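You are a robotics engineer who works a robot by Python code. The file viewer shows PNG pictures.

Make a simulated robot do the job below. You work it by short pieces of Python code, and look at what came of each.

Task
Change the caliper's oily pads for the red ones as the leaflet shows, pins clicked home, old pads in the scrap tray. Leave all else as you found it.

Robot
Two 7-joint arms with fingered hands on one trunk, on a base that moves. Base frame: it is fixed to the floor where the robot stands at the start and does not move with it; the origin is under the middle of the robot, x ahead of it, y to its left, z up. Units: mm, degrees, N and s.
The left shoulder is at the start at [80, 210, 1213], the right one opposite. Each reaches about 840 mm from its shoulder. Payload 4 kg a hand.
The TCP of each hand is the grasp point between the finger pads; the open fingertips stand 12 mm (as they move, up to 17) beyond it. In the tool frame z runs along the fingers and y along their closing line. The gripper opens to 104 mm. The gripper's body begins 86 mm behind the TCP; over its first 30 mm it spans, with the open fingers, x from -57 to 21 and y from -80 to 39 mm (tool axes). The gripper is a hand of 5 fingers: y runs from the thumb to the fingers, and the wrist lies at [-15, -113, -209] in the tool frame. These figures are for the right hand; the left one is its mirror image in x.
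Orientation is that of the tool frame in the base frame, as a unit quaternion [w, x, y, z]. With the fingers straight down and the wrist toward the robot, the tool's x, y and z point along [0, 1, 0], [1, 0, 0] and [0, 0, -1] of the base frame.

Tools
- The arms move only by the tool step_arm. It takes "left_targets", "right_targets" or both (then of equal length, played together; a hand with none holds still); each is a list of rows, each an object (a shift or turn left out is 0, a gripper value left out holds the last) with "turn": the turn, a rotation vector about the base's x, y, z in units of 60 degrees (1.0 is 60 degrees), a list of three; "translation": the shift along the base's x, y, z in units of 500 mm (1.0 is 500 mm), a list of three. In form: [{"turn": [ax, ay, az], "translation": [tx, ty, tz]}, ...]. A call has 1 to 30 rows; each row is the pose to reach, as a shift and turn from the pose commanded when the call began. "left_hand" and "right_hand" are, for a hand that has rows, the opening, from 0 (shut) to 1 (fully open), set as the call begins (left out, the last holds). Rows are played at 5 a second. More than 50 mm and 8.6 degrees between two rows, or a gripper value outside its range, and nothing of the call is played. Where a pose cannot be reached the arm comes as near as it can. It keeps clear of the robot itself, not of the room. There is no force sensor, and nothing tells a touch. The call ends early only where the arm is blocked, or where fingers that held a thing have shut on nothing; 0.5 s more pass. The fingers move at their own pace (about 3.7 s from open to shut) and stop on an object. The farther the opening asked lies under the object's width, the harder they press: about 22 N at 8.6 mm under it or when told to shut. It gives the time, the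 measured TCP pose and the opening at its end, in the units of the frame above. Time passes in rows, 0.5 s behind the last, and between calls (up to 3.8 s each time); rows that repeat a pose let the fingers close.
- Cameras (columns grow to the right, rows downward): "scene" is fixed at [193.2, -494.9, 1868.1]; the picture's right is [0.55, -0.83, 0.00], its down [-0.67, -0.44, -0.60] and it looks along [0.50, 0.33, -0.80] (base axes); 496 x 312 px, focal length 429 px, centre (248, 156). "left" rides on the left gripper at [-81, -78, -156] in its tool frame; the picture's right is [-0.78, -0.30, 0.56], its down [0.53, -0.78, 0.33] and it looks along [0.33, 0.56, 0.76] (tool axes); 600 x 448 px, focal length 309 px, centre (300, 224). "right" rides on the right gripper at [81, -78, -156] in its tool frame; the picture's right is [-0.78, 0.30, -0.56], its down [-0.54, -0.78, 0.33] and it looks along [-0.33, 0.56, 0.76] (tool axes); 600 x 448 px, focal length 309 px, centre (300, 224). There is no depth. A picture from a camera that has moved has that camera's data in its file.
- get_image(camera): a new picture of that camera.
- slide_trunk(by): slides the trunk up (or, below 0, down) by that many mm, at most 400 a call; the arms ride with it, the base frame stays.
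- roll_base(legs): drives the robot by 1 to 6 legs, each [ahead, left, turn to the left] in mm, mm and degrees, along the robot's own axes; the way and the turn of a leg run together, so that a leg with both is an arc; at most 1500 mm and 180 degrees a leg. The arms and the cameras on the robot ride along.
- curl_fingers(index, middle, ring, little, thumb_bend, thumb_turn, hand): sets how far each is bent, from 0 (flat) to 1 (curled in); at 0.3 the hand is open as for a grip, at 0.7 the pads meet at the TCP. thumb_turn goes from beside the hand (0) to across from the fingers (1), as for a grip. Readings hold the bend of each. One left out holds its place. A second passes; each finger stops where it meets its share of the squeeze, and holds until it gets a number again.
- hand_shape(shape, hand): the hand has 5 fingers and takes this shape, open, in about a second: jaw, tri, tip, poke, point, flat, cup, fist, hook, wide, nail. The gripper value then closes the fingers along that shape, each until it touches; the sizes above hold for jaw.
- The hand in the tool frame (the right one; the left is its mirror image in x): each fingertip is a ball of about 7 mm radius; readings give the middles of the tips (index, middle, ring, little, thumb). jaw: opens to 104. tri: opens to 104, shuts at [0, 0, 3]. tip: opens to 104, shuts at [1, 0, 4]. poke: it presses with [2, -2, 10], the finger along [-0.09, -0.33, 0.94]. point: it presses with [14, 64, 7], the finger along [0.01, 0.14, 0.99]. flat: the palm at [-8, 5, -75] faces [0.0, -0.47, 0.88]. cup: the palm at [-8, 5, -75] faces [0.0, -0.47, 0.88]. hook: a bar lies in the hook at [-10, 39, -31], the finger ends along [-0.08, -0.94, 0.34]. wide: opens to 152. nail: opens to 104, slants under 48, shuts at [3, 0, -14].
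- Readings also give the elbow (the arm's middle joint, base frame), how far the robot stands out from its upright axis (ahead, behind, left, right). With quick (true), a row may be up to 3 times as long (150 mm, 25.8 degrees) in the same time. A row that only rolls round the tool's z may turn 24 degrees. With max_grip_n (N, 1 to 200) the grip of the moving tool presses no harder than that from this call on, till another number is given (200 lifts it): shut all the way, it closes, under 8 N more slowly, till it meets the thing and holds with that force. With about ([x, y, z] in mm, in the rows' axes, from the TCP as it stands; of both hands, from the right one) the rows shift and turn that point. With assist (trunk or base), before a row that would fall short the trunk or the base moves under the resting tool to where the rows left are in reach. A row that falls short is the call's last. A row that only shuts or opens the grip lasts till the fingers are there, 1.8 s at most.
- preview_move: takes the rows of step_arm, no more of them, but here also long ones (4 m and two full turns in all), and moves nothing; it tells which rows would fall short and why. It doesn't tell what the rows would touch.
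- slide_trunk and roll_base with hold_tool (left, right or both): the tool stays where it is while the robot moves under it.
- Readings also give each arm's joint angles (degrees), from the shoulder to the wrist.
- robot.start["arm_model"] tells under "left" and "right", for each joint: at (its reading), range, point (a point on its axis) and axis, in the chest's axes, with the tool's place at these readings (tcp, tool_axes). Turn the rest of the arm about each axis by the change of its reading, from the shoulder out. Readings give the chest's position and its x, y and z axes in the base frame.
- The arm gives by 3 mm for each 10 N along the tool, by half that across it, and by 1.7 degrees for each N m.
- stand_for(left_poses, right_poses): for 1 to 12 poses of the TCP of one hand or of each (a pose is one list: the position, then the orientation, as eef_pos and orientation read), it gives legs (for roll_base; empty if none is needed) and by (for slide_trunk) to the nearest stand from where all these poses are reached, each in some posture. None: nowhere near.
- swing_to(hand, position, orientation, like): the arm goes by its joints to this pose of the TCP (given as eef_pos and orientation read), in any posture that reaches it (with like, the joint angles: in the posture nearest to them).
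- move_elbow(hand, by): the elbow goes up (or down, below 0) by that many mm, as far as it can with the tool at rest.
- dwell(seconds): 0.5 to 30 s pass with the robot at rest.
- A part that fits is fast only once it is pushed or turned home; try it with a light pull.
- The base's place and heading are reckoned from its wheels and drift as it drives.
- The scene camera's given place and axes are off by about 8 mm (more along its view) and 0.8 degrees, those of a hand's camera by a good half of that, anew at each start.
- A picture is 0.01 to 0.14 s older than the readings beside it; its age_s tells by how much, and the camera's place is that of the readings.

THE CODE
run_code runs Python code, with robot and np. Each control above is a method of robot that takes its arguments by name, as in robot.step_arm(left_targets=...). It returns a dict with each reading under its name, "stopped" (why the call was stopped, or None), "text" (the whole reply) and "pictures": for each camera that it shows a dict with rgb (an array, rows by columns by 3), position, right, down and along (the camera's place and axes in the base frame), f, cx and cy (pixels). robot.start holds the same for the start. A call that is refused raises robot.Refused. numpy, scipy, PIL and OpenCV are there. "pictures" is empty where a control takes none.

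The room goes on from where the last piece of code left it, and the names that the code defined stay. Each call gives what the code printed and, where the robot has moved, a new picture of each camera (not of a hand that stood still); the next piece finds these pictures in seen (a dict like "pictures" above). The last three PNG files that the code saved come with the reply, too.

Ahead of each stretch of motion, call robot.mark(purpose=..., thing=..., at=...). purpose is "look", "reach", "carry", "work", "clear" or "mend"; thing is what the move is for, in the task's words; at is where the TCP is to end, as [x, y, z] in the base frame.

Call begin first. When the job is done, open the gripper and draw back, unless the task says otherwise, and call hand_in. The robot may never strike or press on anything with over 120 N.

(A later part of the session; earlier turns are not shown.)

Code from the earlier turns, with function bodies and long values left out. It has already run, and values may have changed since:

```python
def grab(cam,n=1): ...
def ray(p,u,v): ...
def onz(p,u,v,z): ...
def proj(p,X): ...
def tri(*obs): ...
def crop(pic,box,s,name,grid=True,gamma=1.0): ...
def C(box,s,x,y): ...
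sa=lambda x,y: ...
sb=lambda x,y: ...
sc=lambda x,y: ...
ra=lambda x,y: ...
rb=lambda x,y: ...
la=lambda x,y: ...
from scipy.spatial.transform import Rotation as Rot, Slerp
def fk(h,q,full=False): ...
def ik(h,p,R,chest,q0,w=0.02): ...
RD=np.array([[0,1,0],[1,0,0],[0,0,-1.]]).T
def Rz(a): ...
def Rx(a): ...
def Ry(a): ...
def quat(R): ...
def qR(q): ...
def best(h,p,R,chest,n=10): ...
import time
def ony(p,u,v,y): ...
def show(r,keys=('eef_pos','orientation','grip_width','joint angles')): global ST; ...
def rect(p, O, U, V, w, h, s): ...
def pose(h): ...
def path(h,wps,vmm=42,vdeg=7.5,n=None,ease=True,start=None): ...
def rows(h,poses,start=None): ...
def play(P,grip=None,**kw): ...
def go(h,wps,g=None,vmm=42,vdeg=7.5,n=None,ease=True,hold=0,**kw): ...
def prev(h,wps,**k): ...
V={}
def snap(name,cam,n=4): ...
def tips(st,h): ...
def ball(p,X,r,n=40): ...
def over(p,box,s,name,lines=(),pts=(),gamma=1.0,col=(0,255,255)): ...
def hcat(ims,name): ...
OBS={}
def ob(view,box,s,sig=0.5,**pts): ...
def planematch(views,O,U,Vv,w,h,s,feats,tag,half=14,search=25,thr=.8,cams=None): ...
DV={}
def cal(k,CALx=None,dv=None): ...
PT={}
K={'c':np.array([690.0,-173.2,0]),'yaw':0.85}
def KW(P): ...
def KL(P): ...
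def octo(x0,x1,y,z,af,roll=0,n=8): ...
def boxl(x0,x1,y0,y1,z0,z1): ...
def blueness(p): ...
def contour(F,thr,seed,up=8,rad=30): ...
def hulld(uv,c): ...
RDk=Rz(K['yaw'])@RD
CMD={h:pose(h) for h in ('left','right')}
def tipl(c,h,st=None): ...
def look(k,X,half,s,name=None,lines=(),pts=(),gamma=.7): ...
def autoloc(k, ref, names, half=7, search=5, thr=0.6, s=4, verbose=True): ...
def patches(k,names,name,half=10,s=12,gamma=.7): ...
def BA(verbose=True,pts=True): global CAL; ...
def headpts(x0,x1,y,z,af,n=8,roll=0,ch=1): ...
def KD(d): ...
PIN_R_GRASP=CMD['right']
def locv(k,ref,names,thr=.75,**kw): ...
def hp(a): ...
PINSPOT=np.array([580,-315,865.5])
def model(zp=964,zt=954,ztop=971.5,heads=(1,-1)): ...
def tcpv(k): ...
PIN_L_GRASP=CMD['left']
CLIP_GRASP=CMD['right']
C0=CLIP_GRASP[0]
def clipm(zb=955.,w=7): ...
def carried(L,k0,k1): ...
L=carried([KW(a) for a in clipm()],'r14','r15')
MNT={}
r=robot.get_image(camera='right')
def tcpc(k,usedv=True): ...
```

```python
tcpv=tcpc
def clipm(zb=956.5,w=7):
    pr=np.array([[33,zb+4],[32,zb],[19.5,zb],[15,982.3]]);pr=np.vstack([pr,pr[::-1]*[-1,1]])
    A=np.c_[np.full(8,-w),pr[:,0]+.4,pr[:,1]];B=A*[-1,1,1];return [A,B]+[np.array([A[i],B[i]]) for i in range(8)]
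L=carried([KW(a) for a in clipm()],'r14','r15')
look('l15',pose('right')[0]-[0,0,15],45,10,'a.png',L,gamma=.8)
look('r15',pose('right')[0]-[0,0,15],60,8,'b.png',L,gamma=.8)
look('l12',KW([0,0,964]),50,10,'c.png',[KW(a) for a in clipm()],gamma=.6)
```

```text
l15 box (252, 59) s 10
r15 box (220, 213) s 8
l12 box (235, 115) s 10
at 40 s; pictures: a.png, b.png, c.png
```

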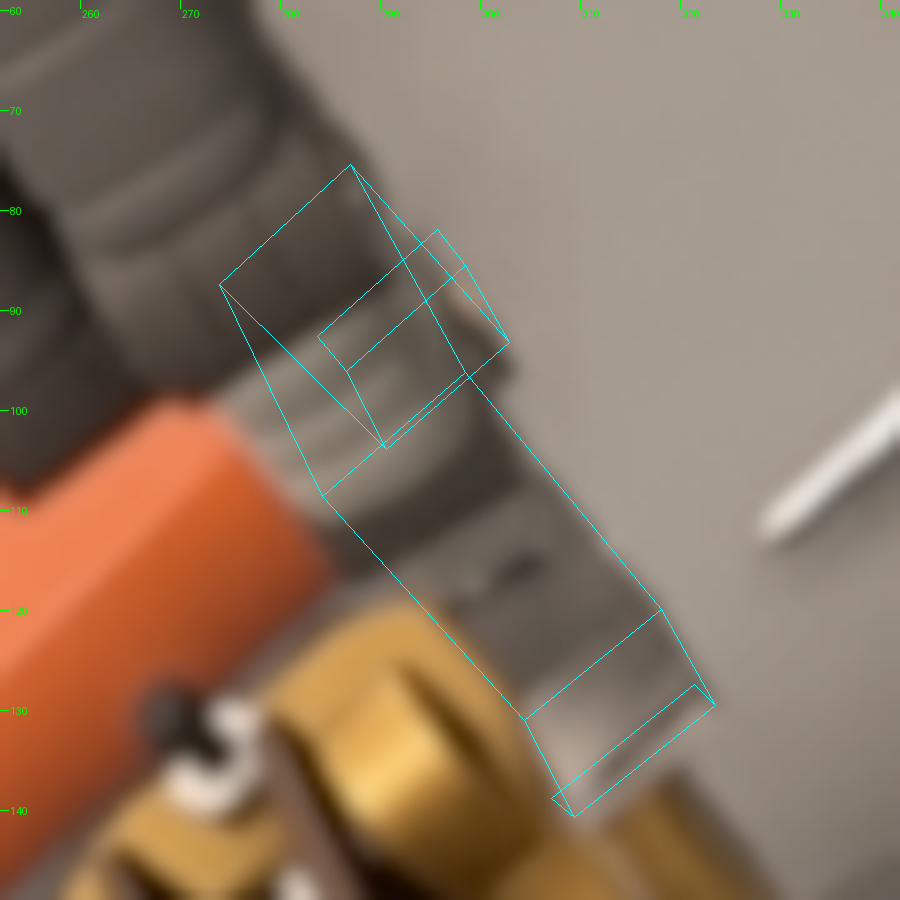

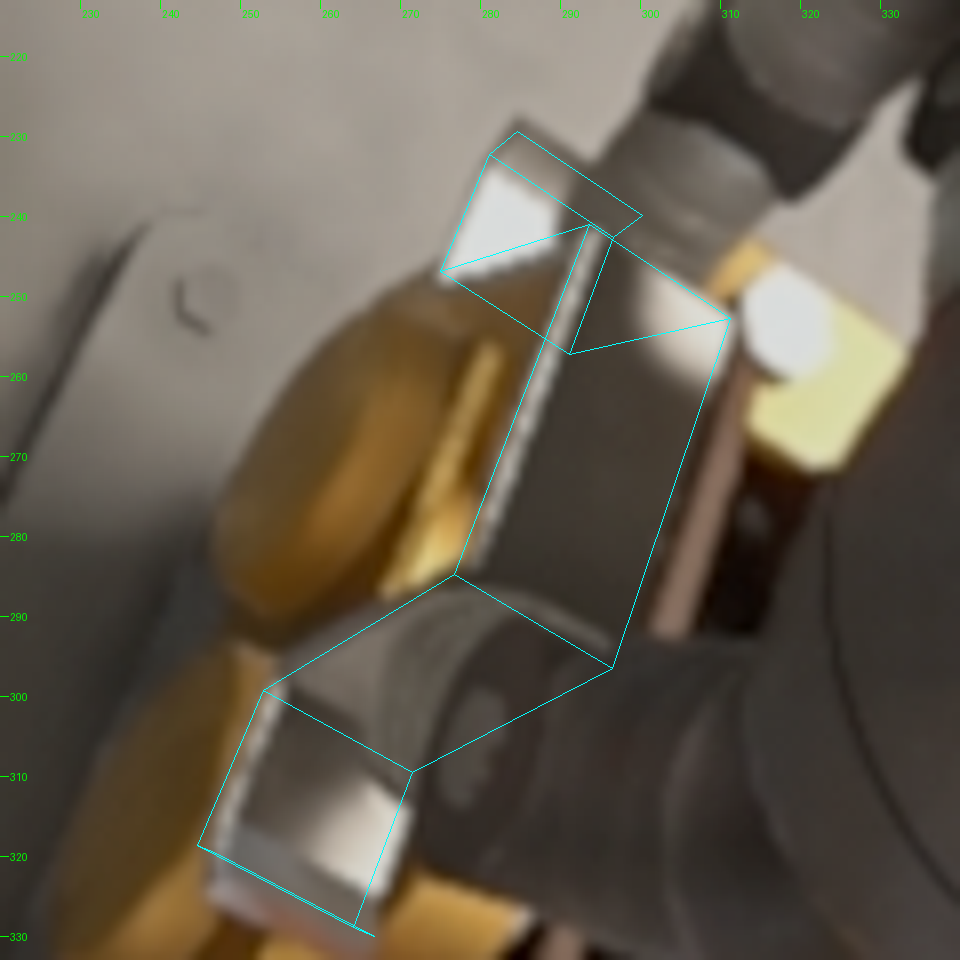

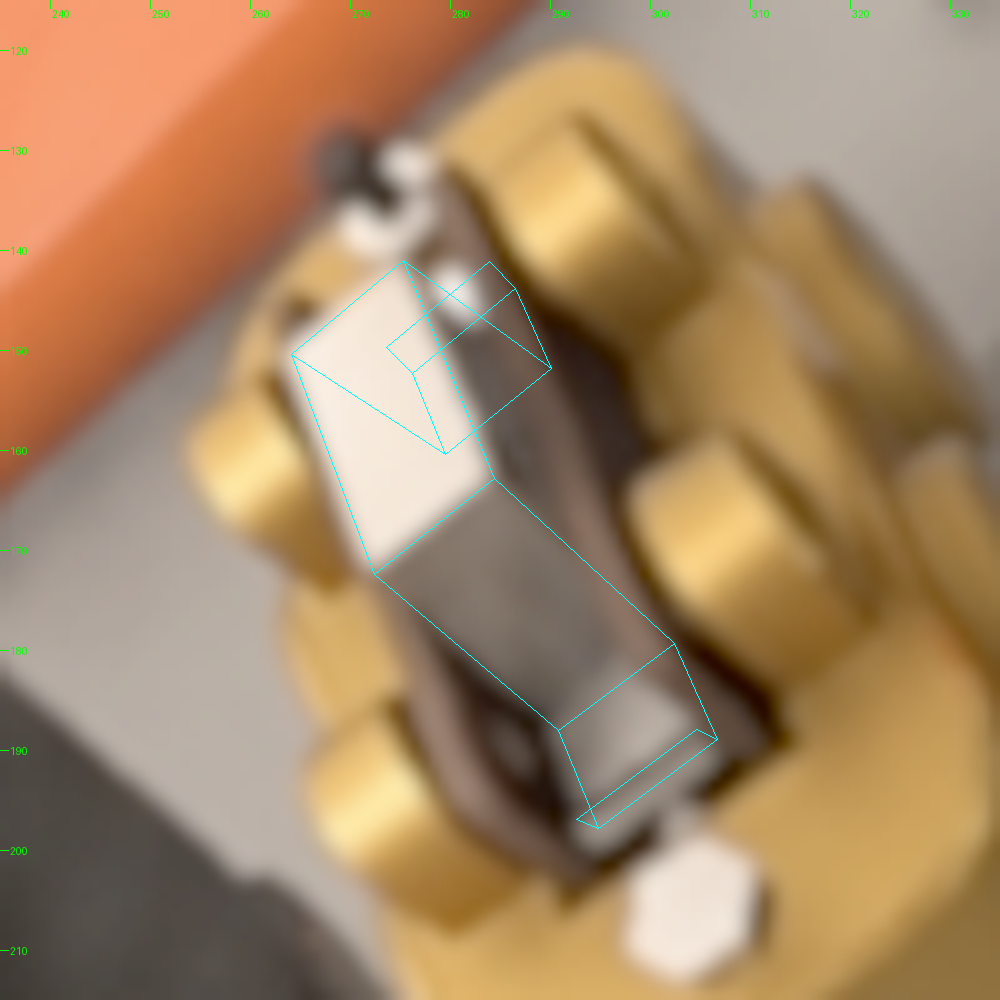

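```python
CLIPSPOT=np.array([576,-200,877.6])
robot.mark(purpose='carry',thing='spring clip',at=CLIPSPOT.tolist())
r=go('right',[([590,-195,985],None,35),(CLIPSPOT+[0,0,16],None,32),(CLIPSPOT,None,7)])
snap('l16','left');snap('r16','right')
locv('l16','l12',['b_fl','b_nl','hex','h_fr','h_nr','sn_nr','sf_nr','nip'])
L=carried([KW(a) for a in clipm()],'r14','r16');print(L[0][:,2])
look('l16',pose('right')[0]-[0,0,15],40,10,'a.png',L,gamma=.8)
look('r16',pose('right')[0]-[0,0,15],60,7,'b.png',L,gamma=.8)
```

```text
t 41.9 stopped None
  left eef_pos=[686.1, -38.8, 1011.9] orientation=[-0.001, 1.0, 0.007, -0.001] grip_width=5.9 joint angles=[-5.9, 30.4, -8.7, 81.4, 40.3, -98.1, -64.9]
  right eef_pos=[577.2, -198.1, 878.4] orientation=[0.001, -0.01, 1.0, 0.001] grip_width=27.1 joint angles=[80.1, 29.0, -99.6, 88.3, 65.5, -75.0, -80.6]
    right meas-cmd [1.2 1.9 0.8] [0.12, -0.11, 0.25]
l16 loc 8 pts rms 0.23 [-0.05, 0.25, -0.63, 0.01, 0.08, -0.03]
[857.8 853.8 853.8 879.6 879.6 853.8 853.8 857.8]
l16 box (369, 91) s 10
r16 box (219, 210) s 7
at 42 s; pictures: scene, right, a.png, b.png
```

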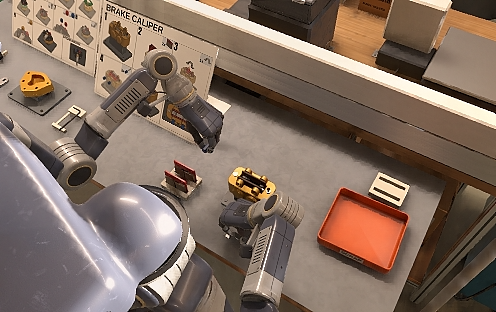

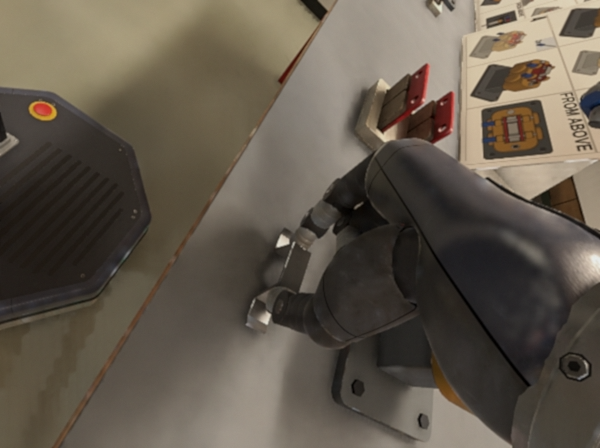

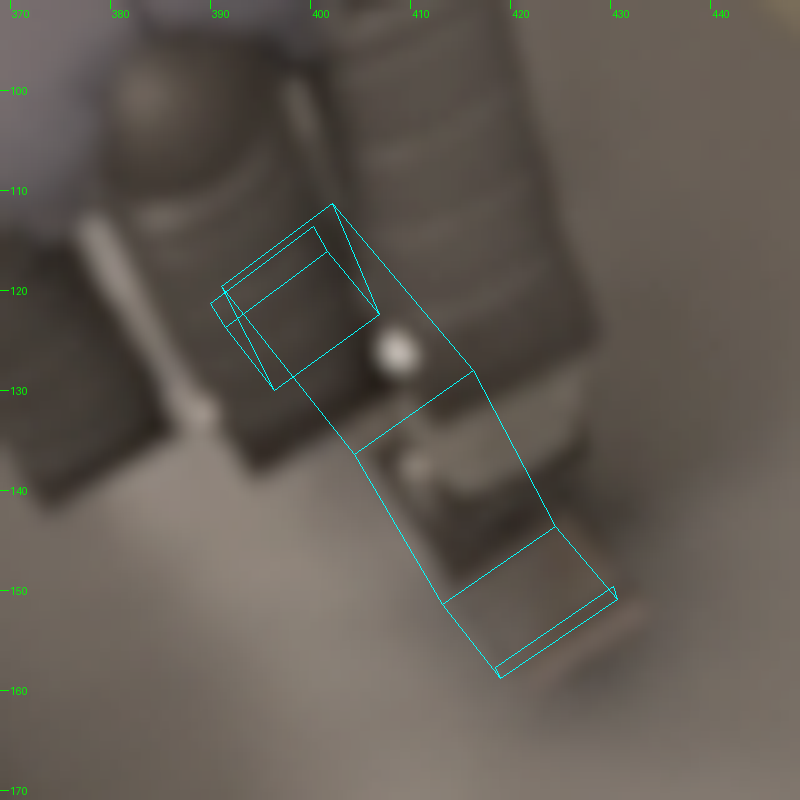

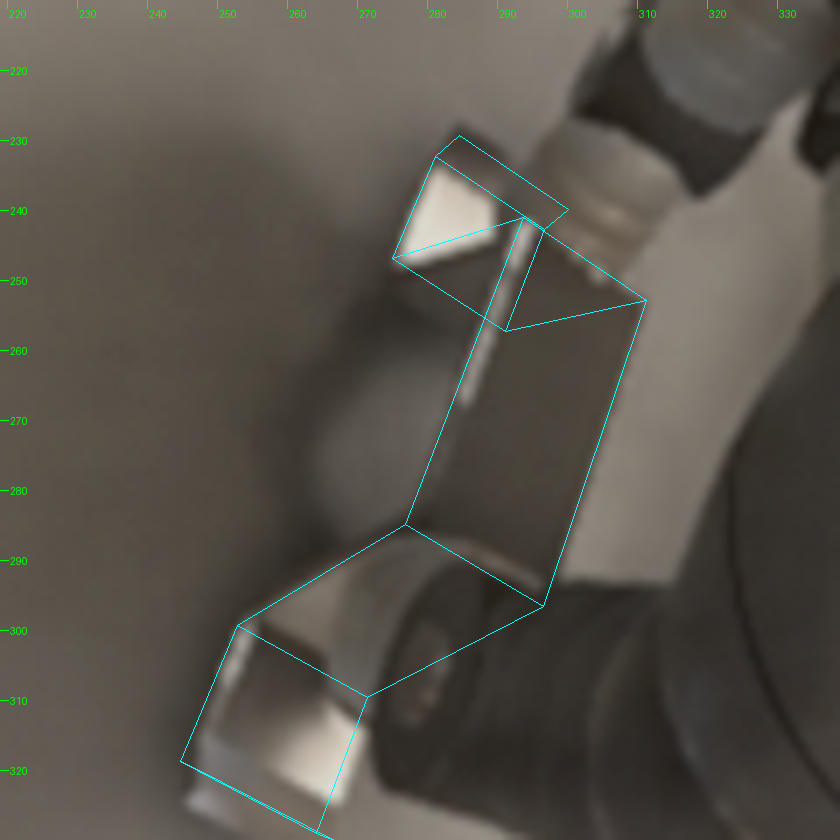

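```python
OFF={'right':(np.array([1.2,2.1,0.3]),Rot.from_rotvec(np.radians([.17,-.12,.29])).as_matrix()),'left':(np.array([-2.6,1.4,0.2]),Rot.from_rotvec(np.radians([.2,0,0.03])).as_matrix())}
def reb(h,P):return (P[0]+OFF[h][0],OFF[h][1]@P[1])
for h in CMD:CMD[h]=reb(h,CMD[h])
for k,p in V.items():
    if 'cmd' in p:p['cmd']=reb(p['cam'],p['cmd'])
PIN_R_GRASP=reb('right',PIN_R_GRASP);CLIP_GRASP=reb('right',CLIP_GRASP);PIN_L_GRASP=reb('left',PIN_L_GRASP);CLIP_TABLE=CMD['right'];LWAIT=CMD['left']
PINSPOT=PINSPOT+OFF['right'][0]
c=CMD['right'][0]
robot.mark(purpose='clear',thing='spring clip',at=(c+[0,0,45]).tolist())
r=play({'right':[CMD['right']]*3+path('right',[(c+[0,0,45],None,18)])},{'right':42})
snap('r17','right')
A=KW([-14.5,0,995])
W=[([595,-195,990],Rz(55)@RD),(A+[-8,0,8],Rz(6)@RD),(A,RDk)]
prev('right',W)
robot.mark(purpose='reach',thing='near oily pad',at=KW([-14.5,0,969.5]).tolist())
r=go('right',W,g=14);print(r['right_fingertips'])
snap('l18','left',6);snap('r18','right',6)
locv('l18','l12',['b_fl','b_nl','hex','h_fr','h_nr','sn_nr','sf_nr'])
look('l18',KW([0,0,974]),50,9,'a.png',model(heads=())+tipl(cal('l18'),'right'),gamma=.6)
look('r18',KW([0,0,960]),90,6,'b.png',model(heads=())+tipl(cal('r18'),'right'),[PT[n] for n in ('hex','nip','b_nl','b_fl','b_nr')],gamma=.6)
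```

```text
t 44.6 stopped None
  left eef_pos=[686.2, -38.8, 1012.0] orientation=[-0.001, 1.0, 0.007, -0.001] grip_width=5.9 joint angles=[-5.9, 30.4, -8.7, 81.4, 40.4, -98.1, -64.8]
  right eef_pos=[577.7, -199.4, 923.0] orientation=[0.001, -0.01, 1.0, 0.001] grip_width=42.0 joint angles=[79.4, 32.3, -97.2, 95.9, 67.4, -79.4, -74.2]
    right meas-cmd [ 0.5 -1.5  0.1] [-0.05, 0.01, -0.04]
every row is in reach
right fingertips at the last pose, as now bent (base frame): [[703.0, -175.0, 991.0], [671.0, -184.0, 1043.0], [668.0, -200.0, 1051.0], [666.0, -212.0, 1057.0], [646.0, -176.0, 992.0]]
t 47.8 stopped None
  left eef_pos=[686.0, -38.3, 1012.0] orientation=[-0.001, 1.0, 0.007, -0.001] grip_width=5.8 joint angles=[-5.9, 30.3, -8.7, 81.5, 40.3, -98.1, -64.8]
  right eef_pos=[674.9, -175.6, 995.6] orientation=[-0.002, 0.703, 0.712, -0.001] grip_width=15.3 joint angles=[52.2, 14.3, -76.1, 110.2, -2.0, -80.3, 26.9]
    right meas-cmd [-0.1 -2.2  0.6] [0.08, 0.24, -0.17]
[[0.6, 12.9, 3.9], [-8.6, -4.6, -47.3], [-25.3, -6.7, -55.5], [-36.5, -8.0, -61.6], [1.1, -15.0, 3.2]]
l18 loc 7 pts rms 0.22 [0.61, -0.25, 0.17, -0.05, -0.05, -0.09]
l18 box (228, 109) s 9
r18 box (179, 171) s 6
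at 48 s; pictures: scene, right, a.png, b.png
```

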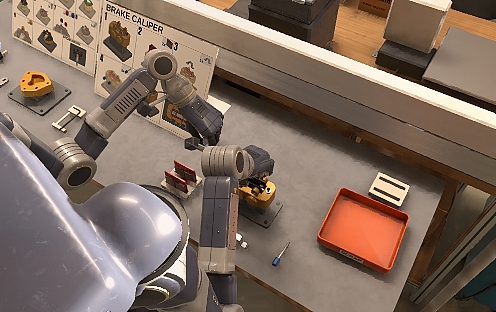

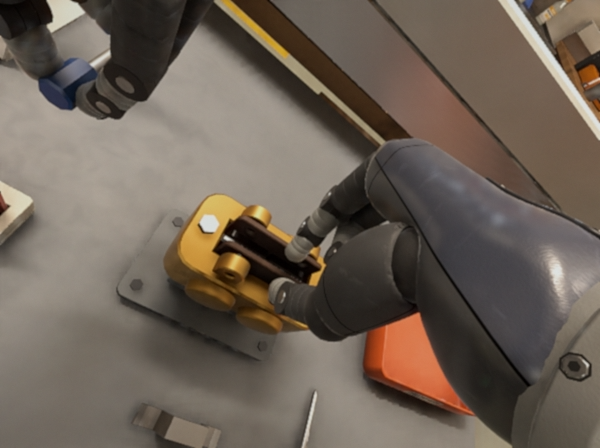

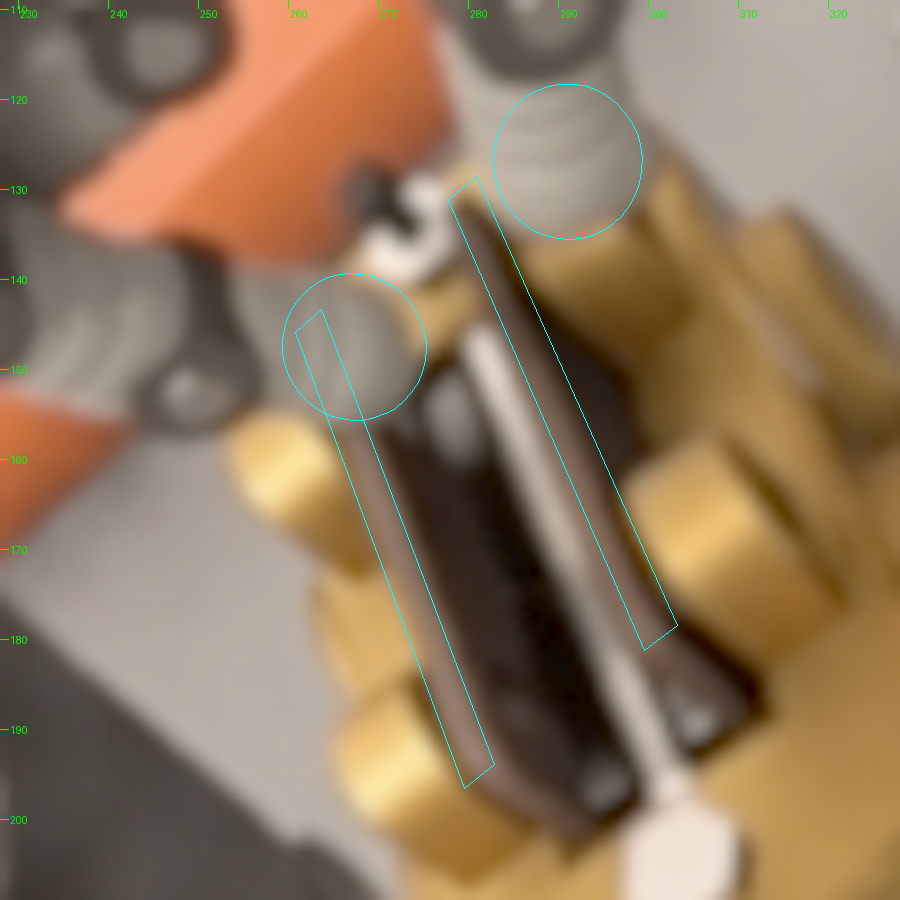

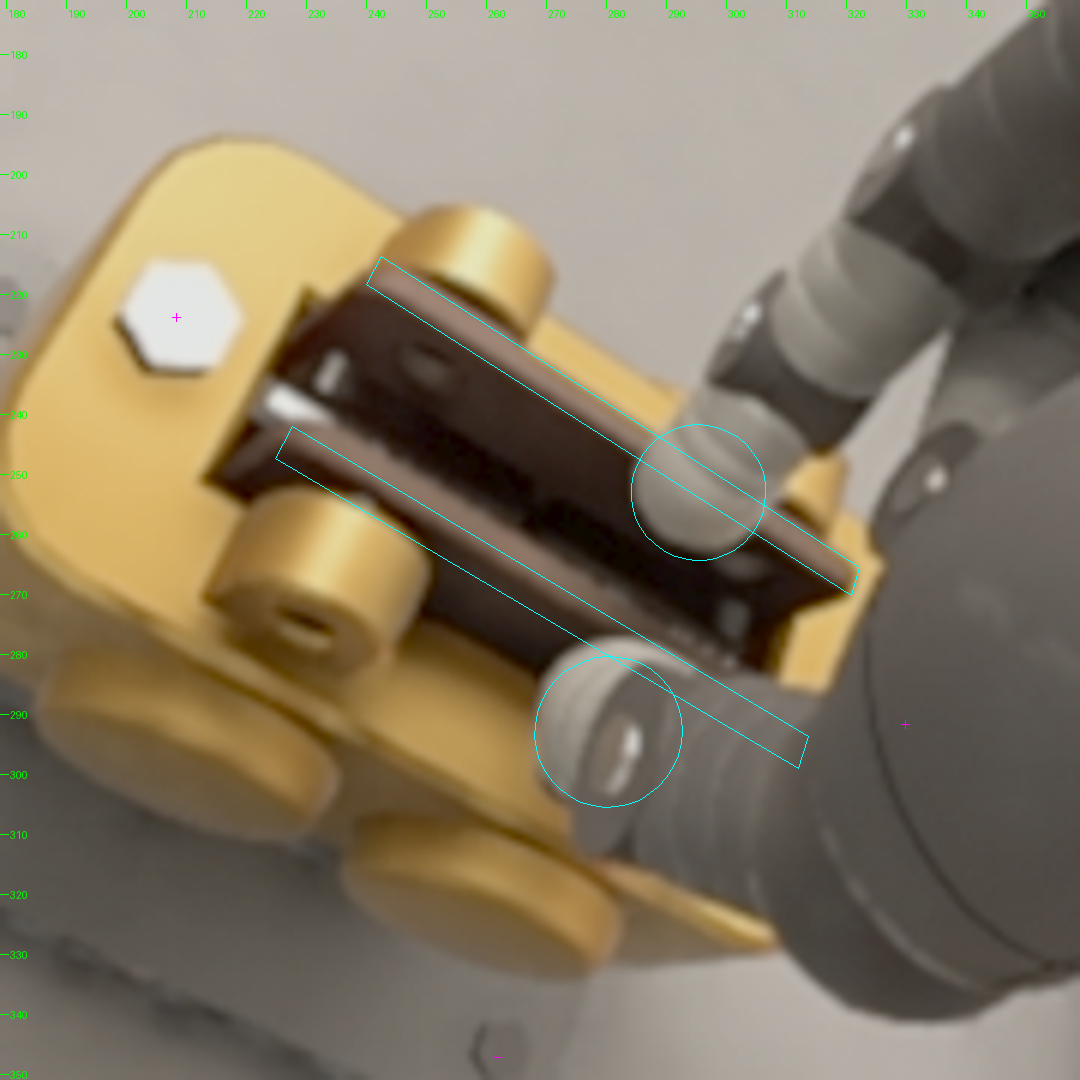

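```python
autoloc('r18','l12',['b_nl','b_fl','hex','h_fr'],thr=.7);autoloc('r18','r13',['b_nr'],thr=.6)
ob('r18',(179,171),6,s_nl=(199,479),s_fl=(306,286),hex=(178,314))
ob('l15',(235,114),10,s_nl=(795,745),s_fl=(563,915))
ob('l2',(270,130),6,s_nl=(428,695),s_fl=(290,782))
ob('r2b',(170,140),6.5,s_nr=(524,556),s_fr=(663,642))
ob('r14',(227,211),8,s_nr=(20,910))
for k in ('r12','r5','r6','l4','l5','l7','l8','l13','l14','r11','r4'):
    for key in [q for q in OBS if q[0]==k]: OBS.pop(key)
autoloc('r16','r6',['b_nr','b_fr'],thr=.6)
t=time.time();BA();print(time.time()-t)
for n in ('s_nl','s_fl','s_nr','s_fr','hex','nip','b_nl','b_nr','b_fr','b_fl'):
    if n in PT:print(n,KL(PT[n]))
look('r18',KW([0,10,964]),55,10,'a.png',gamma=.5)
look('l18',KW([-5,0,1000]),45,10,'b.png',gamma=.6)
```

```text
r18 [('b_nl', 0.92, [0.25, -0.75]), ('b_fl', 0.71, [0.5, -0.25]), ('hex', 0.85, [1.0, -0.5]), ('h_fr', 0.4, [-5.0, 5.0])]
r18 [('b_nr', 0.82, [0.25, 0.75])]
r16 [('b_nr', 0.96, [1.0, -0.75]), ('b_fr', 0.96, [1.0, -0.5])]
l0 rms 0.31 [] [-0.06, 0.11, -0.12, -0.0, 0.01, -0.0]
l1 rms 0.18 [] [-0.13, -0.23, 0.17, -0.06, 0.04, 0.02]
l10 rms 0.24 [] [0.01, -0.06, 0.54, -0.05, -0.04, 0.0]
l11 rms 0.17 [] [0.14, -0.12, 0.0, -0.02, -0.01, -0.01]
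l12 rms 0.17 [] [-0.03, 0.22, 0.57, 0.01, -0.01, -0.05]
l15 rms 0.15 [] [-0.38, 0.17, -0.21, 0.03, 0.08, -0.01]
l16 rms 0.16 [] [-0.21, 0.13, -0.49, 0.04, 0.08, -0.0]
l18 rms 0.17 [] [0.38, -0.25, 0.19, -0.05, -0.06, -0.04]
l2 rms 0.21 [] [-0.42, -0.0, 0.16, 0.05, 0.02, -0.02]
l3 rms 0.23 [] [0.43, -0.16, -0.61, -0.03, -0.07, 0.07]
l6 rms 0.15 [] [0.31, -0.15, -0.25, -0.01, -0.06, 0.03]
l9 rms 0.13 [] [0.46, 0.12, 0.1, 0.0, -0.07, 0.04]
r0 rms 0.08 [] [0.13, -0.06, -0.04, -0.04, -0.03, -0.01]
r1 rms 0.17 [] [-0.28, -0.13, 0.09, -0.05, 0.09, -0.02]
r13 rms 0.18 [] [-0.55, 0.07, -0.4, -0.03, 0.11, 0.06]
r14 rms 0.16 [] [-0.4, 0.07, -0.29, -0.03, 0.13, 0.07]
r15 rms 0.23 [] [0.31, -0.16, 0.16, 0.02, -0.03, -0.02]
r16 rms 0.24 [] [-0.37, 0.31, -0.13, 0.03, 0.04, 0.01]
r18 rms 0.29 [] [-0.13, -0.06, 0.24, 0.0, -0.03, -0.01]
r2 rms 0.11 [] [0.5, -0.17, 0.04, -0.02, -0.04, -0.03]
r2b rms 0.28 [] [0.08, -0.11, -0.03, -0.01, -0.05, -0.05]
r3 rms 0.12 [] [0.18, 0.27, 0.19, 0.04, -0.04, 0.04]
r8 rms 0.19 [] [0.15, 0.18, 0.21, 0.06, -0.04, -0.01]
s0 rms 0.25 [] 
s2 rms 0.12 [] 
tip l2 left [ 0.9 -0.8]
tip r2b right [0.8 1.9]
tip l2 right [-1.1 -0. ]
tip r3 right [-1.3 -1.2]
left [-0.7, 0.0, 7.99, -0.43, 0.02, 0.49] sd [0.85, 0.87, 1.05, 0.15, 0.15, 0.11]
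right [3.53, 9.0, 5.73, -0.08, 0.02, -0.13] sd [0.7, 0.79, 1.02, 0.14, 0.12, 0.11]
scene [-0.08, 1.84, -4.28, -0.35, 0.0, 0.96] sd [4.64, 4.89, 2.85, 0.23, 0.22, 0.14]
base [2.03, 1.35, 0.23] sd [1.01, 1.41, 0.13]
b_fl [ 722.1 -109.9  861.8] [0.6 0.5 1. ]
b_fr [ 724.3 -235.8  861.8] [0.6 0.6 1. ]
b_nl [ 656.  -111.   861.8] [0.5 0.5 1. ]
b_nr [ 658.  -237.1  861.8] [0.5 0.5 1. ]
c_fl [ 696.1 -157.9  982.2] [0.5 0.6 1. ]
c_fr [ 697.2 -187.7  982. ] [0.6 0.6 1. ]
c_nl [ 682.6 -158.5  982.3] [0.5 0.6 1. ]
c_nr [ 683.6 -187.2  981.7] [0.6 0.6 1. ]
h_fl [672.7  71.3 868.8] [0.9 0.9 1.1]
h_fr [674.8 -17.3 868.8] [0.5 0.6 1.1]
h_nl [598.4  70.  868.9] [0.7 0.9 1.1]
h_nr [600.5 -18.7 868.8] [0.5 0.6 1.1]
hex [ 689.1 -124.   960.1] [0.5 0.5 1. ]
nip [ 690.4 -222.3  969. ] [0.5 0.6 1. ]
pf_l [659.   61.1 915.7] [0.6 0.8 1.2]
pf_r [659.9  -8.4 915.1] [0.6 0.6 1.5]
pn_l [617.6  59.8 916.3] [0.6 1.  1.2]
pn_r [618.9  -9.3 916. ] [0.7 0.7 1.6]
s_fl [ 702.1 -134.8  957.1] [0.8 0.7 1.4]
s_nl [ 675.4 -135.2  956.9] [0.6 0.7 1.4]
s_nr [ 676.5 -212.   957. ] [0.8 0.9 2.3]
sf_nr [652.3 -10.2 869.2] [0.5 0.6 1.1]
sn_nr [611.5 -10.5 868.6] [0.5 0.6 1.1]
tc [ 526.4 -606.7  852. ] [1.2 1.2 2.1]
wb0 [ 933.  -467.6  868.3] [3.4 1.2 3.9]
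2.7076897621154785
s_nl [-13.5  38.3 956.9]
s_fl [ 13.2  38.2 957.1]
s_nr [-13.6 -38.6 957. ]
hex [  0.4  49.2 960.1]
nip [  0.1 -49.1 969. ]
b_nl [-32.5  62.8 861.8]
b_nr [-32.5 -63.4 861.8]
b_fr [ 33.8 -63.2 861.8]
b_fl [ 33.6  62.7 861.8]
r18 box (205, 197) s 10
l18 box (219, 96) s 10
at 48 s; pictures: a.png, b.png
```

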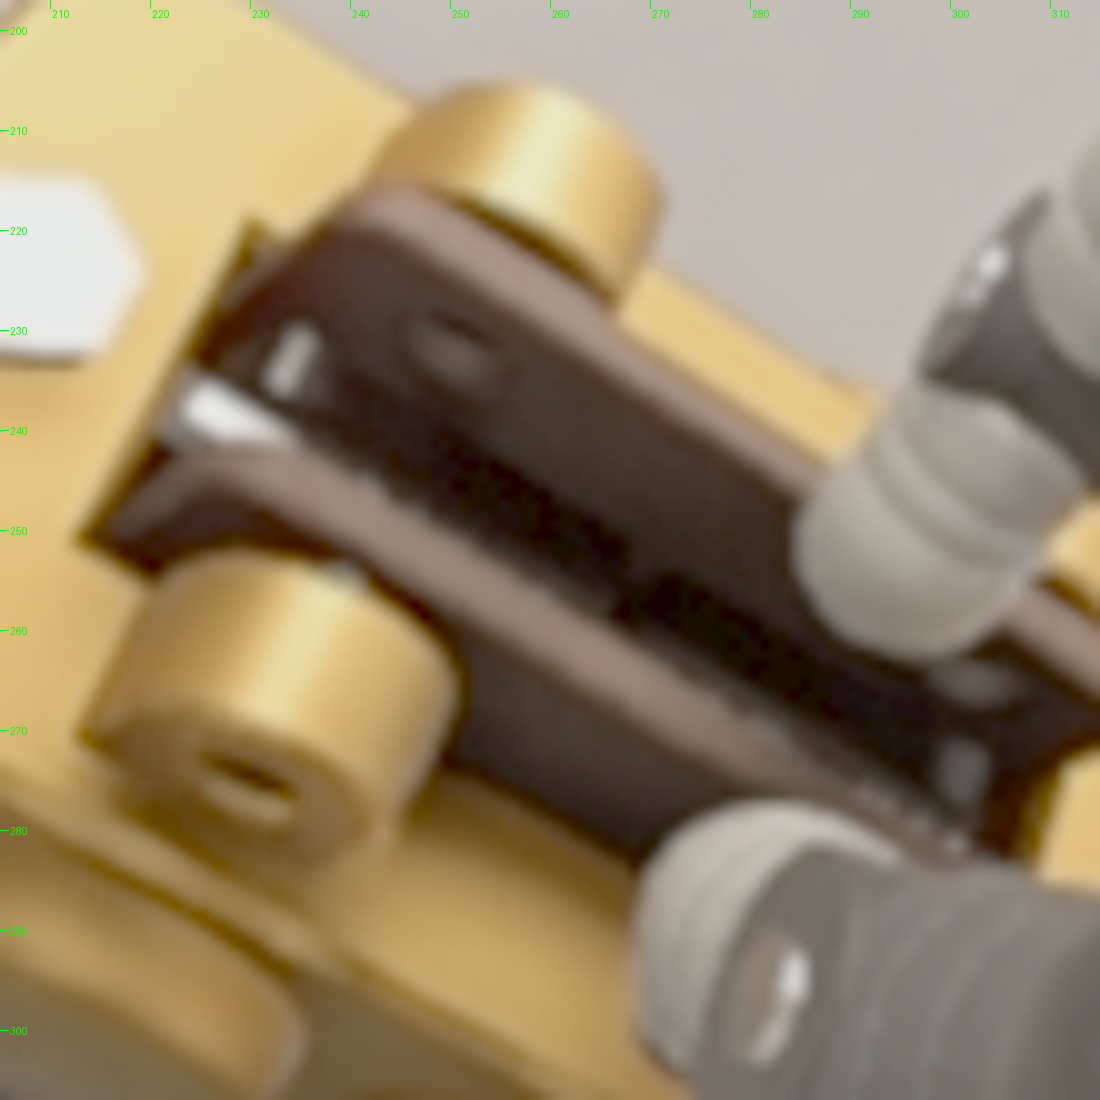

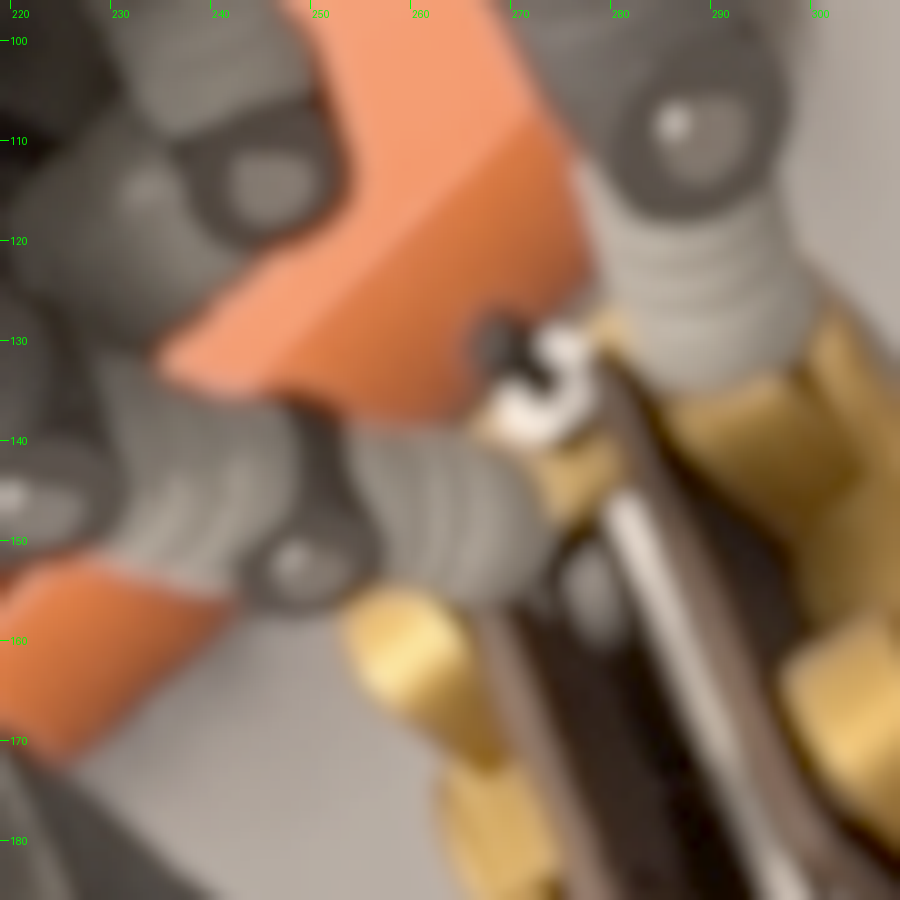

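```python
K.update(c=np.array([689.7,-173.3,0]),yaw=0.92)
def pl(k,box,s,*pts): return [(cal(k),box[0]+x/s,box[1]+y/s) for x,y in pts]
def liney(obs):
    # line along local y through all rays: returns local x,z
    A=[];b=[]
    for c,u,v in obs:
        o,d=ray(c,u,v);o=KL(o);d=d@Rz(K['yaw']);n=np.array([d[2],-d[0]]);n/=np.linalg.norm(n);A.append(n);b.append(n@o[[0,2]])
    return np.linalg.lstsq(np.array(A),np.array(b),rcond=None)[0]
E={'far_in':([(370,225),(790,490)],[(312,345),(487,770)]),'far_out':([(410,185),(830,455)],[(275,390),(440,790)]),'near_in':([(290,450),(740,720)],[(440,250),(640,690)]),'near_out':([(215,480),(690,770)],[(462,185),(672,640)])}
for n,(a,b) in E.items():
    print(n,[KL(onz(*o,971.5))[0].round(1) for o in pl('r18',(205,197),10,*a)+pl('l15',(235,114),10,*b)])
def model(ztop=971.,hl=36.5,xi=8.5,xo=12.5):
    L=[boxl(-13.3,13.3,-38.3,38.3,957,957)[0]]
    for sg in (1,-1): L+=boxl(sg*xi,sg*xo,-hl,hl,957,ztop)[1:]
    return [KW(a) for a in L]
look('r18',KW([0,10,964]),55,9,'a.png',model(),gamma=.5)
look('l15',KW([0,0,964]),45,10,'b.png',model(),gamma=.5)
look('r13',KW([0,0,964]),70,7,'c.png',model(),gamma=.45)
print(KL(tcpv('r18')[0]),KL(CMD['right'][0]))
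```

```text
far_in [np.float64(9.4), np.float64(9.7), np.float64(9.4), np.float64(8.3)]
far_out [np.float64(13.6), np.float64(13.9), np.float64(14.9), np.float64(13.3)]
near_in [np.float64(-7.4), np.float64(-7.3), np.float64(-6.9), np.float64(-7.8)]
near_out [np.float64(-11.8), np.float64(-12.2), np.float64(-11.7), np.float64(-12.3)]
r18 box (205, 197) s 9
l15 box (240, 119) s 10
r13 box (208, 204) s 7
[-13.   -1.8 995.8] [-14.7   0.1 995. ]
at 48 s; pictures: a.png, b.png, c.png
```

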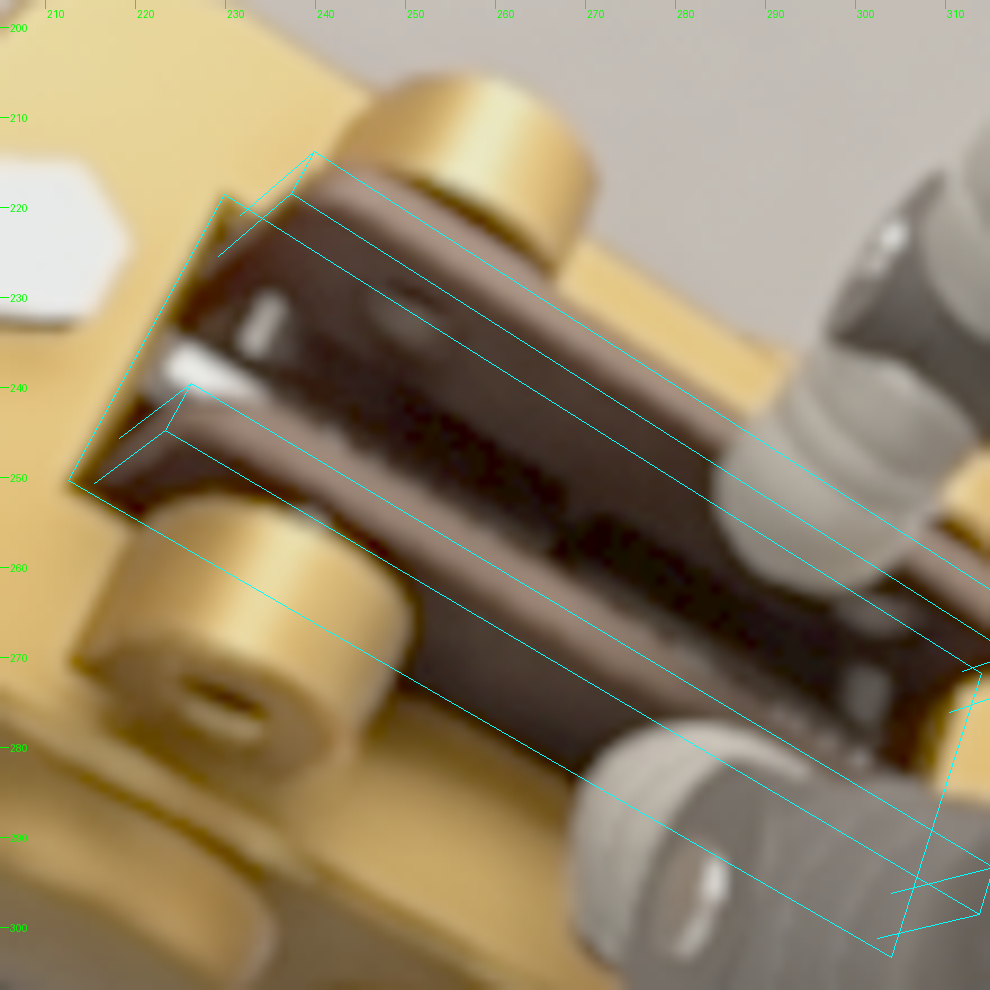

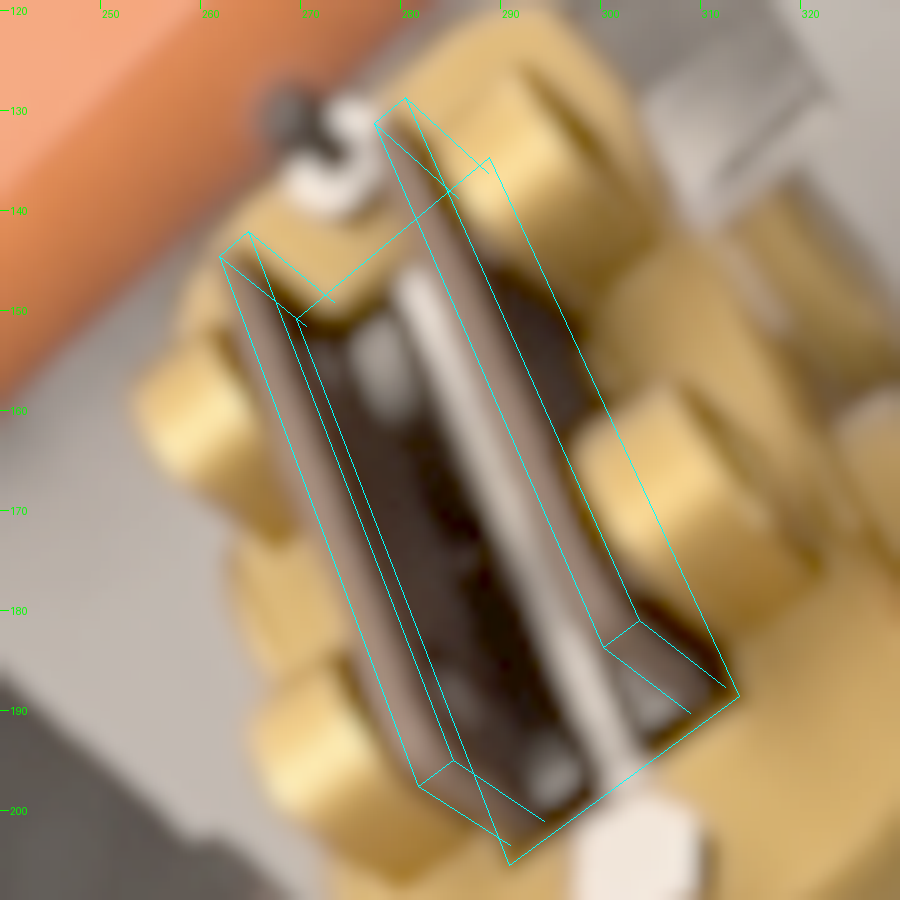

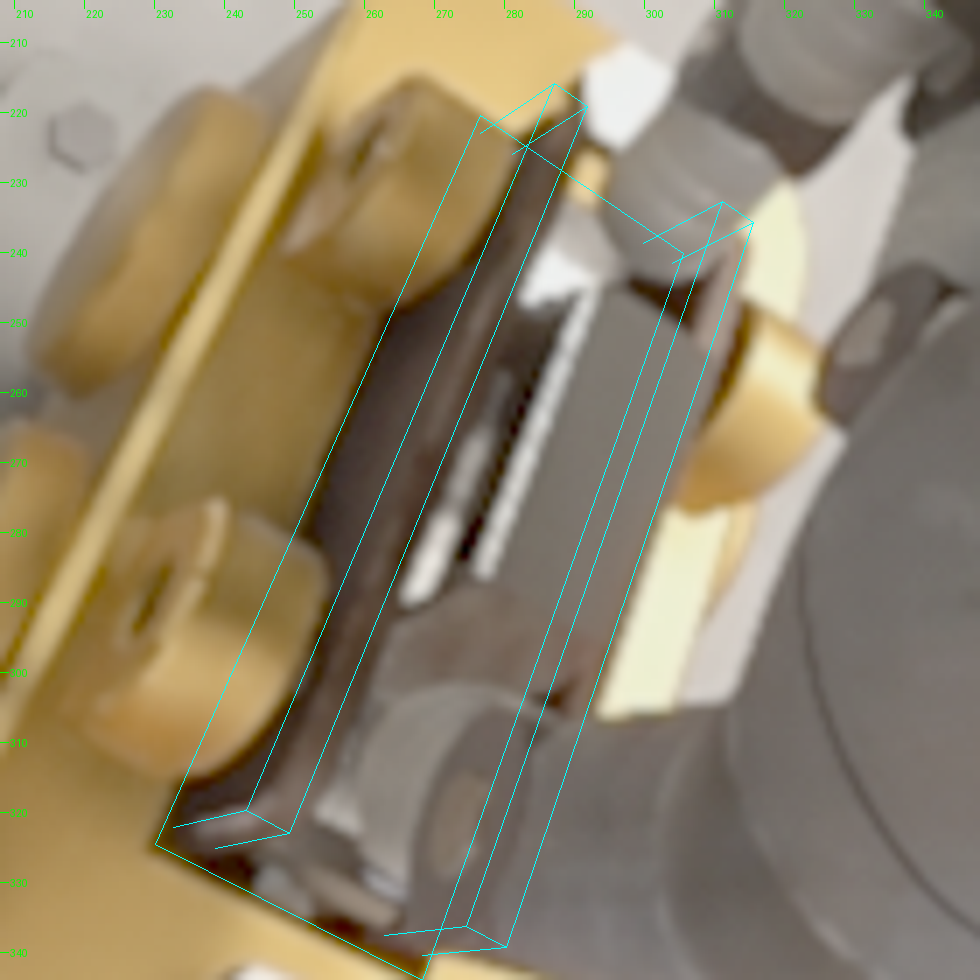

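```python
RT=Rz(K['yaw'])@Ry(-8)@RD
eo=np.array([1.2,-2,0.7])
G=KW([-11.6,0,969.9])-eo
robot.mark(purpose='reach',thing='near oily pad',at=G.tolist())
r=go('right',[(G+[0,0,14],RT,8),(G,RT,5)],g=8.5,vdeg=4);print(r['right_fingertips'])
snap('l19','left',6);snap('r19','right',6)
LK=['b_fl','b_nl','hex','h_fr','h_nr','sn_nr','sf_nr'];RK=['b_nl','b_fl','b_nr','hex','s_nl']
locv('l19','l12',LK);locv('r19','r18',RK)
def tipv(c,k):
    t,R=tcpv(k);h=V[k]['cam'];T=np.array(V[k]['st'][h+'_fingertips'])@R.T+t;return [ball(c,T[i],7) for i in (0,4)],T[[0,4]]
print(KL(tcpv('r19')[0]),KL(tipv(cal('r19'),'r19')[1]))
look('l19',KW([0,0,970]),45,10,'a.png',model()[:1]+tipv(cal('l19'),'r19')[0],gamma=.55)
look('r19',KW([-5,5,966]),55,9,'b.png',model()[:1]+tipv(cal('r19'),'r19')[0],gamma=.5)
```

```text
t 50.1 stopped None
  left eef_pos=[686.6, -37.5, 1012.0] orientation=[-0.001, 1.0, 0.007, -0.001] grip_width=5.8 joint angles=[-5.9, 30.4, -8.7, 81.3, 40.3, -98.1, -64.8]
  right eef_pos=[676.0, -173.1, 969.1] orientation=[0.051, 0.699, 0.711, 0.047] grip_width=8.5 joint angles=[62.7, -15.9, -68.1, 109.1, -15.7, -57.6, 0.5]
    right meas-cmd [-0.9 -1.6 -0.1] [-0.39, 0.05, 0.03]
[[0.9, 11.0, 3.7], [-8.6, -4.6, -47.3], [-25.3, -6.7, -55.5], [-36.5, -8.0, -61.6], [0.5, -12.0, 2.8]]
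l19 loc 7 pts rms 0.19 [0.36, -0.35, 0.19, -0.03, -0.06, -0.07]
r19 loc 5 pts rms 0.33 [1.37, 0.11, 1.47, 0.02, -0.17, 0.13]
[-11.6   0.3 969.9] [[ -0.2   1.2 967.8]
 [-23.1   0.8 965.5]]
l19 box (236, 116) s 10
r19 box (231, 201) s 9
at 50 s; pictures: scene, right, a.png, b.png
```

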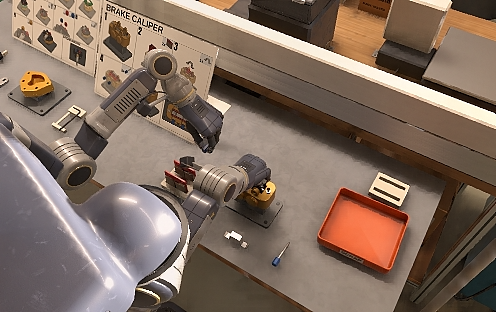

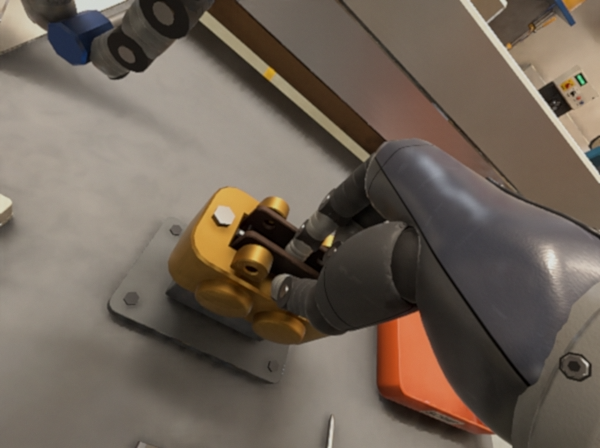

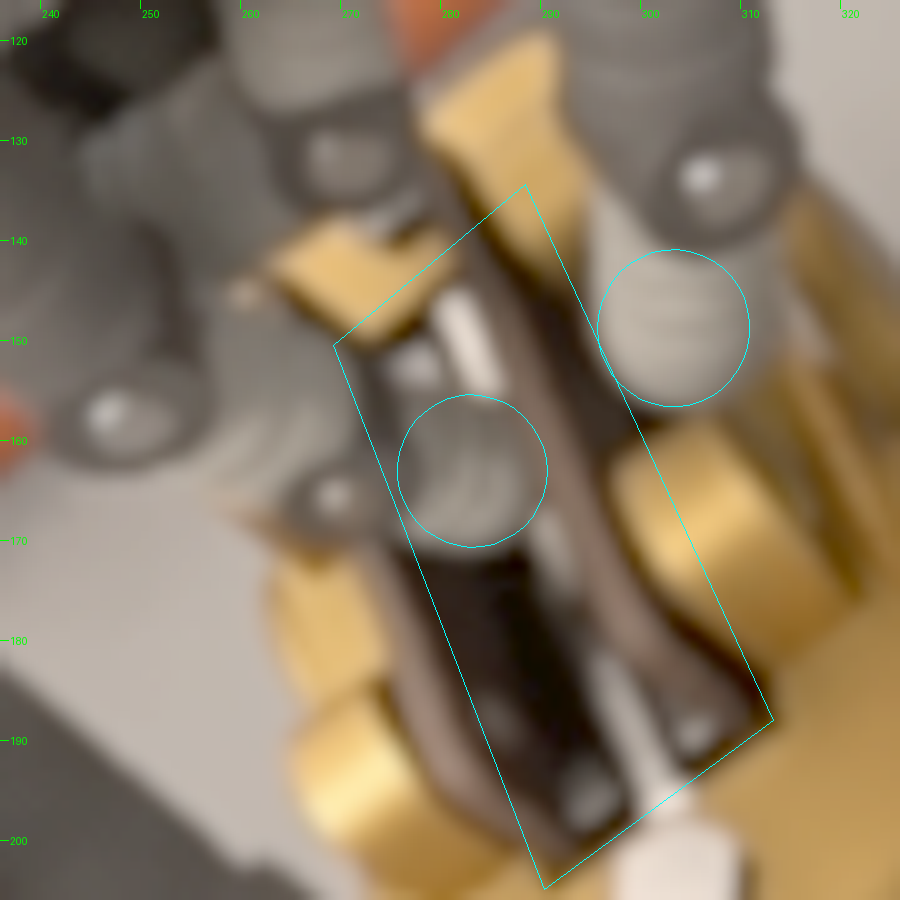

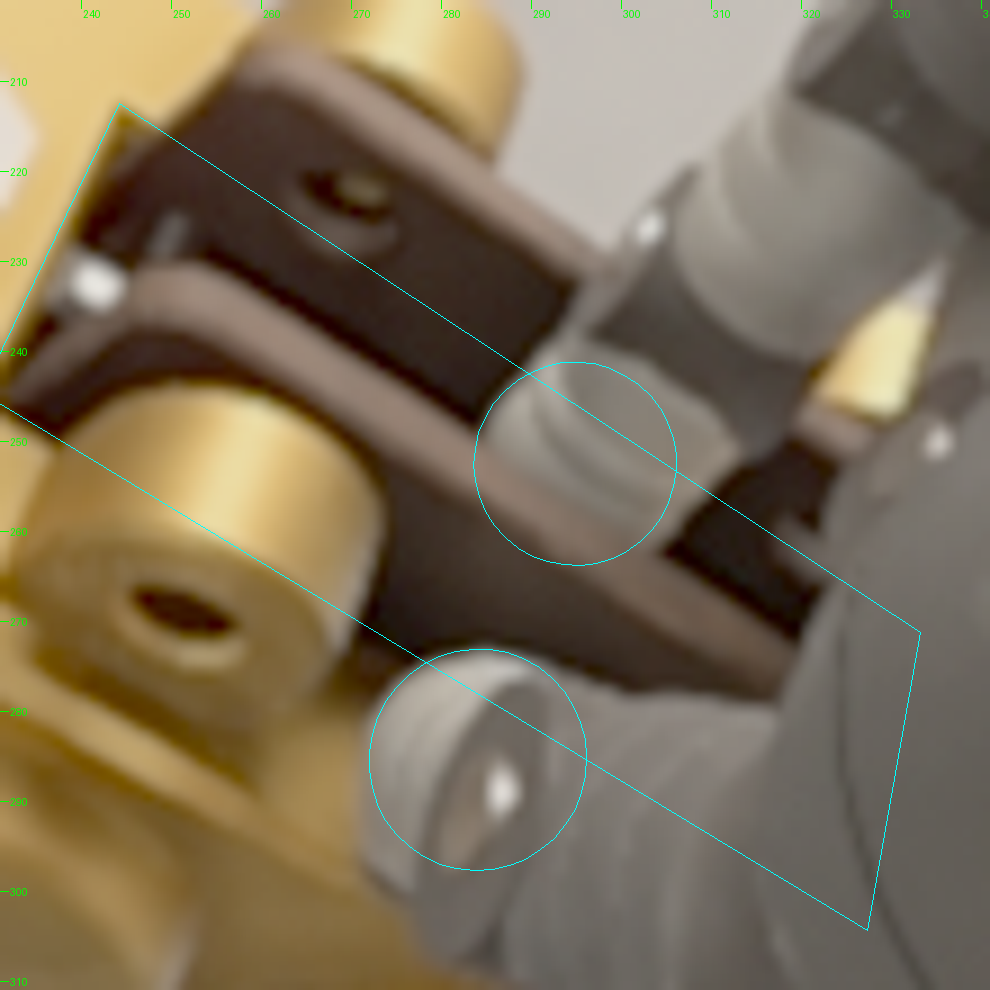

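```python
G=CMD['right'][0]+KD([0.7,0,-0.3])
robot.mark(purpose='reach',thing='near oily pad',at=G.tolist())
r=go('right',[(G,None)],g=0,hold=3,max_grip_n=20);print(r['right_fingertips'])
NEAR_GRASP=CMD['right']
snap('l20','left',4);snap('r20','right',4)
locv('l20','l12',LK);locv('r20','r19',RK)
print(KL(tcpv('r20')[0]),KL(tipv(cal('r20'),'r20')[1]))
look('l20',KW([0,0,970]),45,10,'a.png',model()[:1]+tipv(cal('l20'),'r20')[0],gamma=.55)
look('r20',KW([-5,5,966]),55,9,'b.png',model()[:1]+tipv(cal('r20'),'r20')[0],gamma=.5)
```

```text
t 51.6 stopped None
  left eef_pos=[686.7, -37.6, 1012.0] orientation=[-0.001, 1.0, 0.007, -0.001] grip_width=5.8 joint angles=[-5.9, 30.4, -8.7, 81.4, 40.3, -98.1, -64.8]
  right eef_pos=[676.5, -173.2, 968.9] orientation=[0.051, 0.7, 0.711, 0.047] grip_width=0.9 joint angles=[62.8, -15.9, -68.2, 109.1, -15.8, -57.5, 0.6]
    right meas-cmd [-1.1 -1.7  0. ] [-0.39, 0.05, -0.05]
[[1.3, 7.5, 4.4], [-8.8, -3.3, -54.5], [-24.7, -6.0, -62.6], [-36.5, -7.3, -68.0], [-0.1, -5.1, 1.8]]
l20 loc 7 pts rms 0.20 [0.47, -0.29, 0.27, -0.04, -0.03, -0.05]
r20 loc 5 pts rms 0.38 [0.23, 0.33, 0.13, 0.06, -0.07, 0.14]
[-11.    0.1 969.5] [[ -3.    1.4 966.1]
 [-15.8   0.  967. ]]
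l20 box (236, 116) s 10
r20 box (231, 201) s 9
at 52 s; pictures: scene, right, a.png, b.png
```

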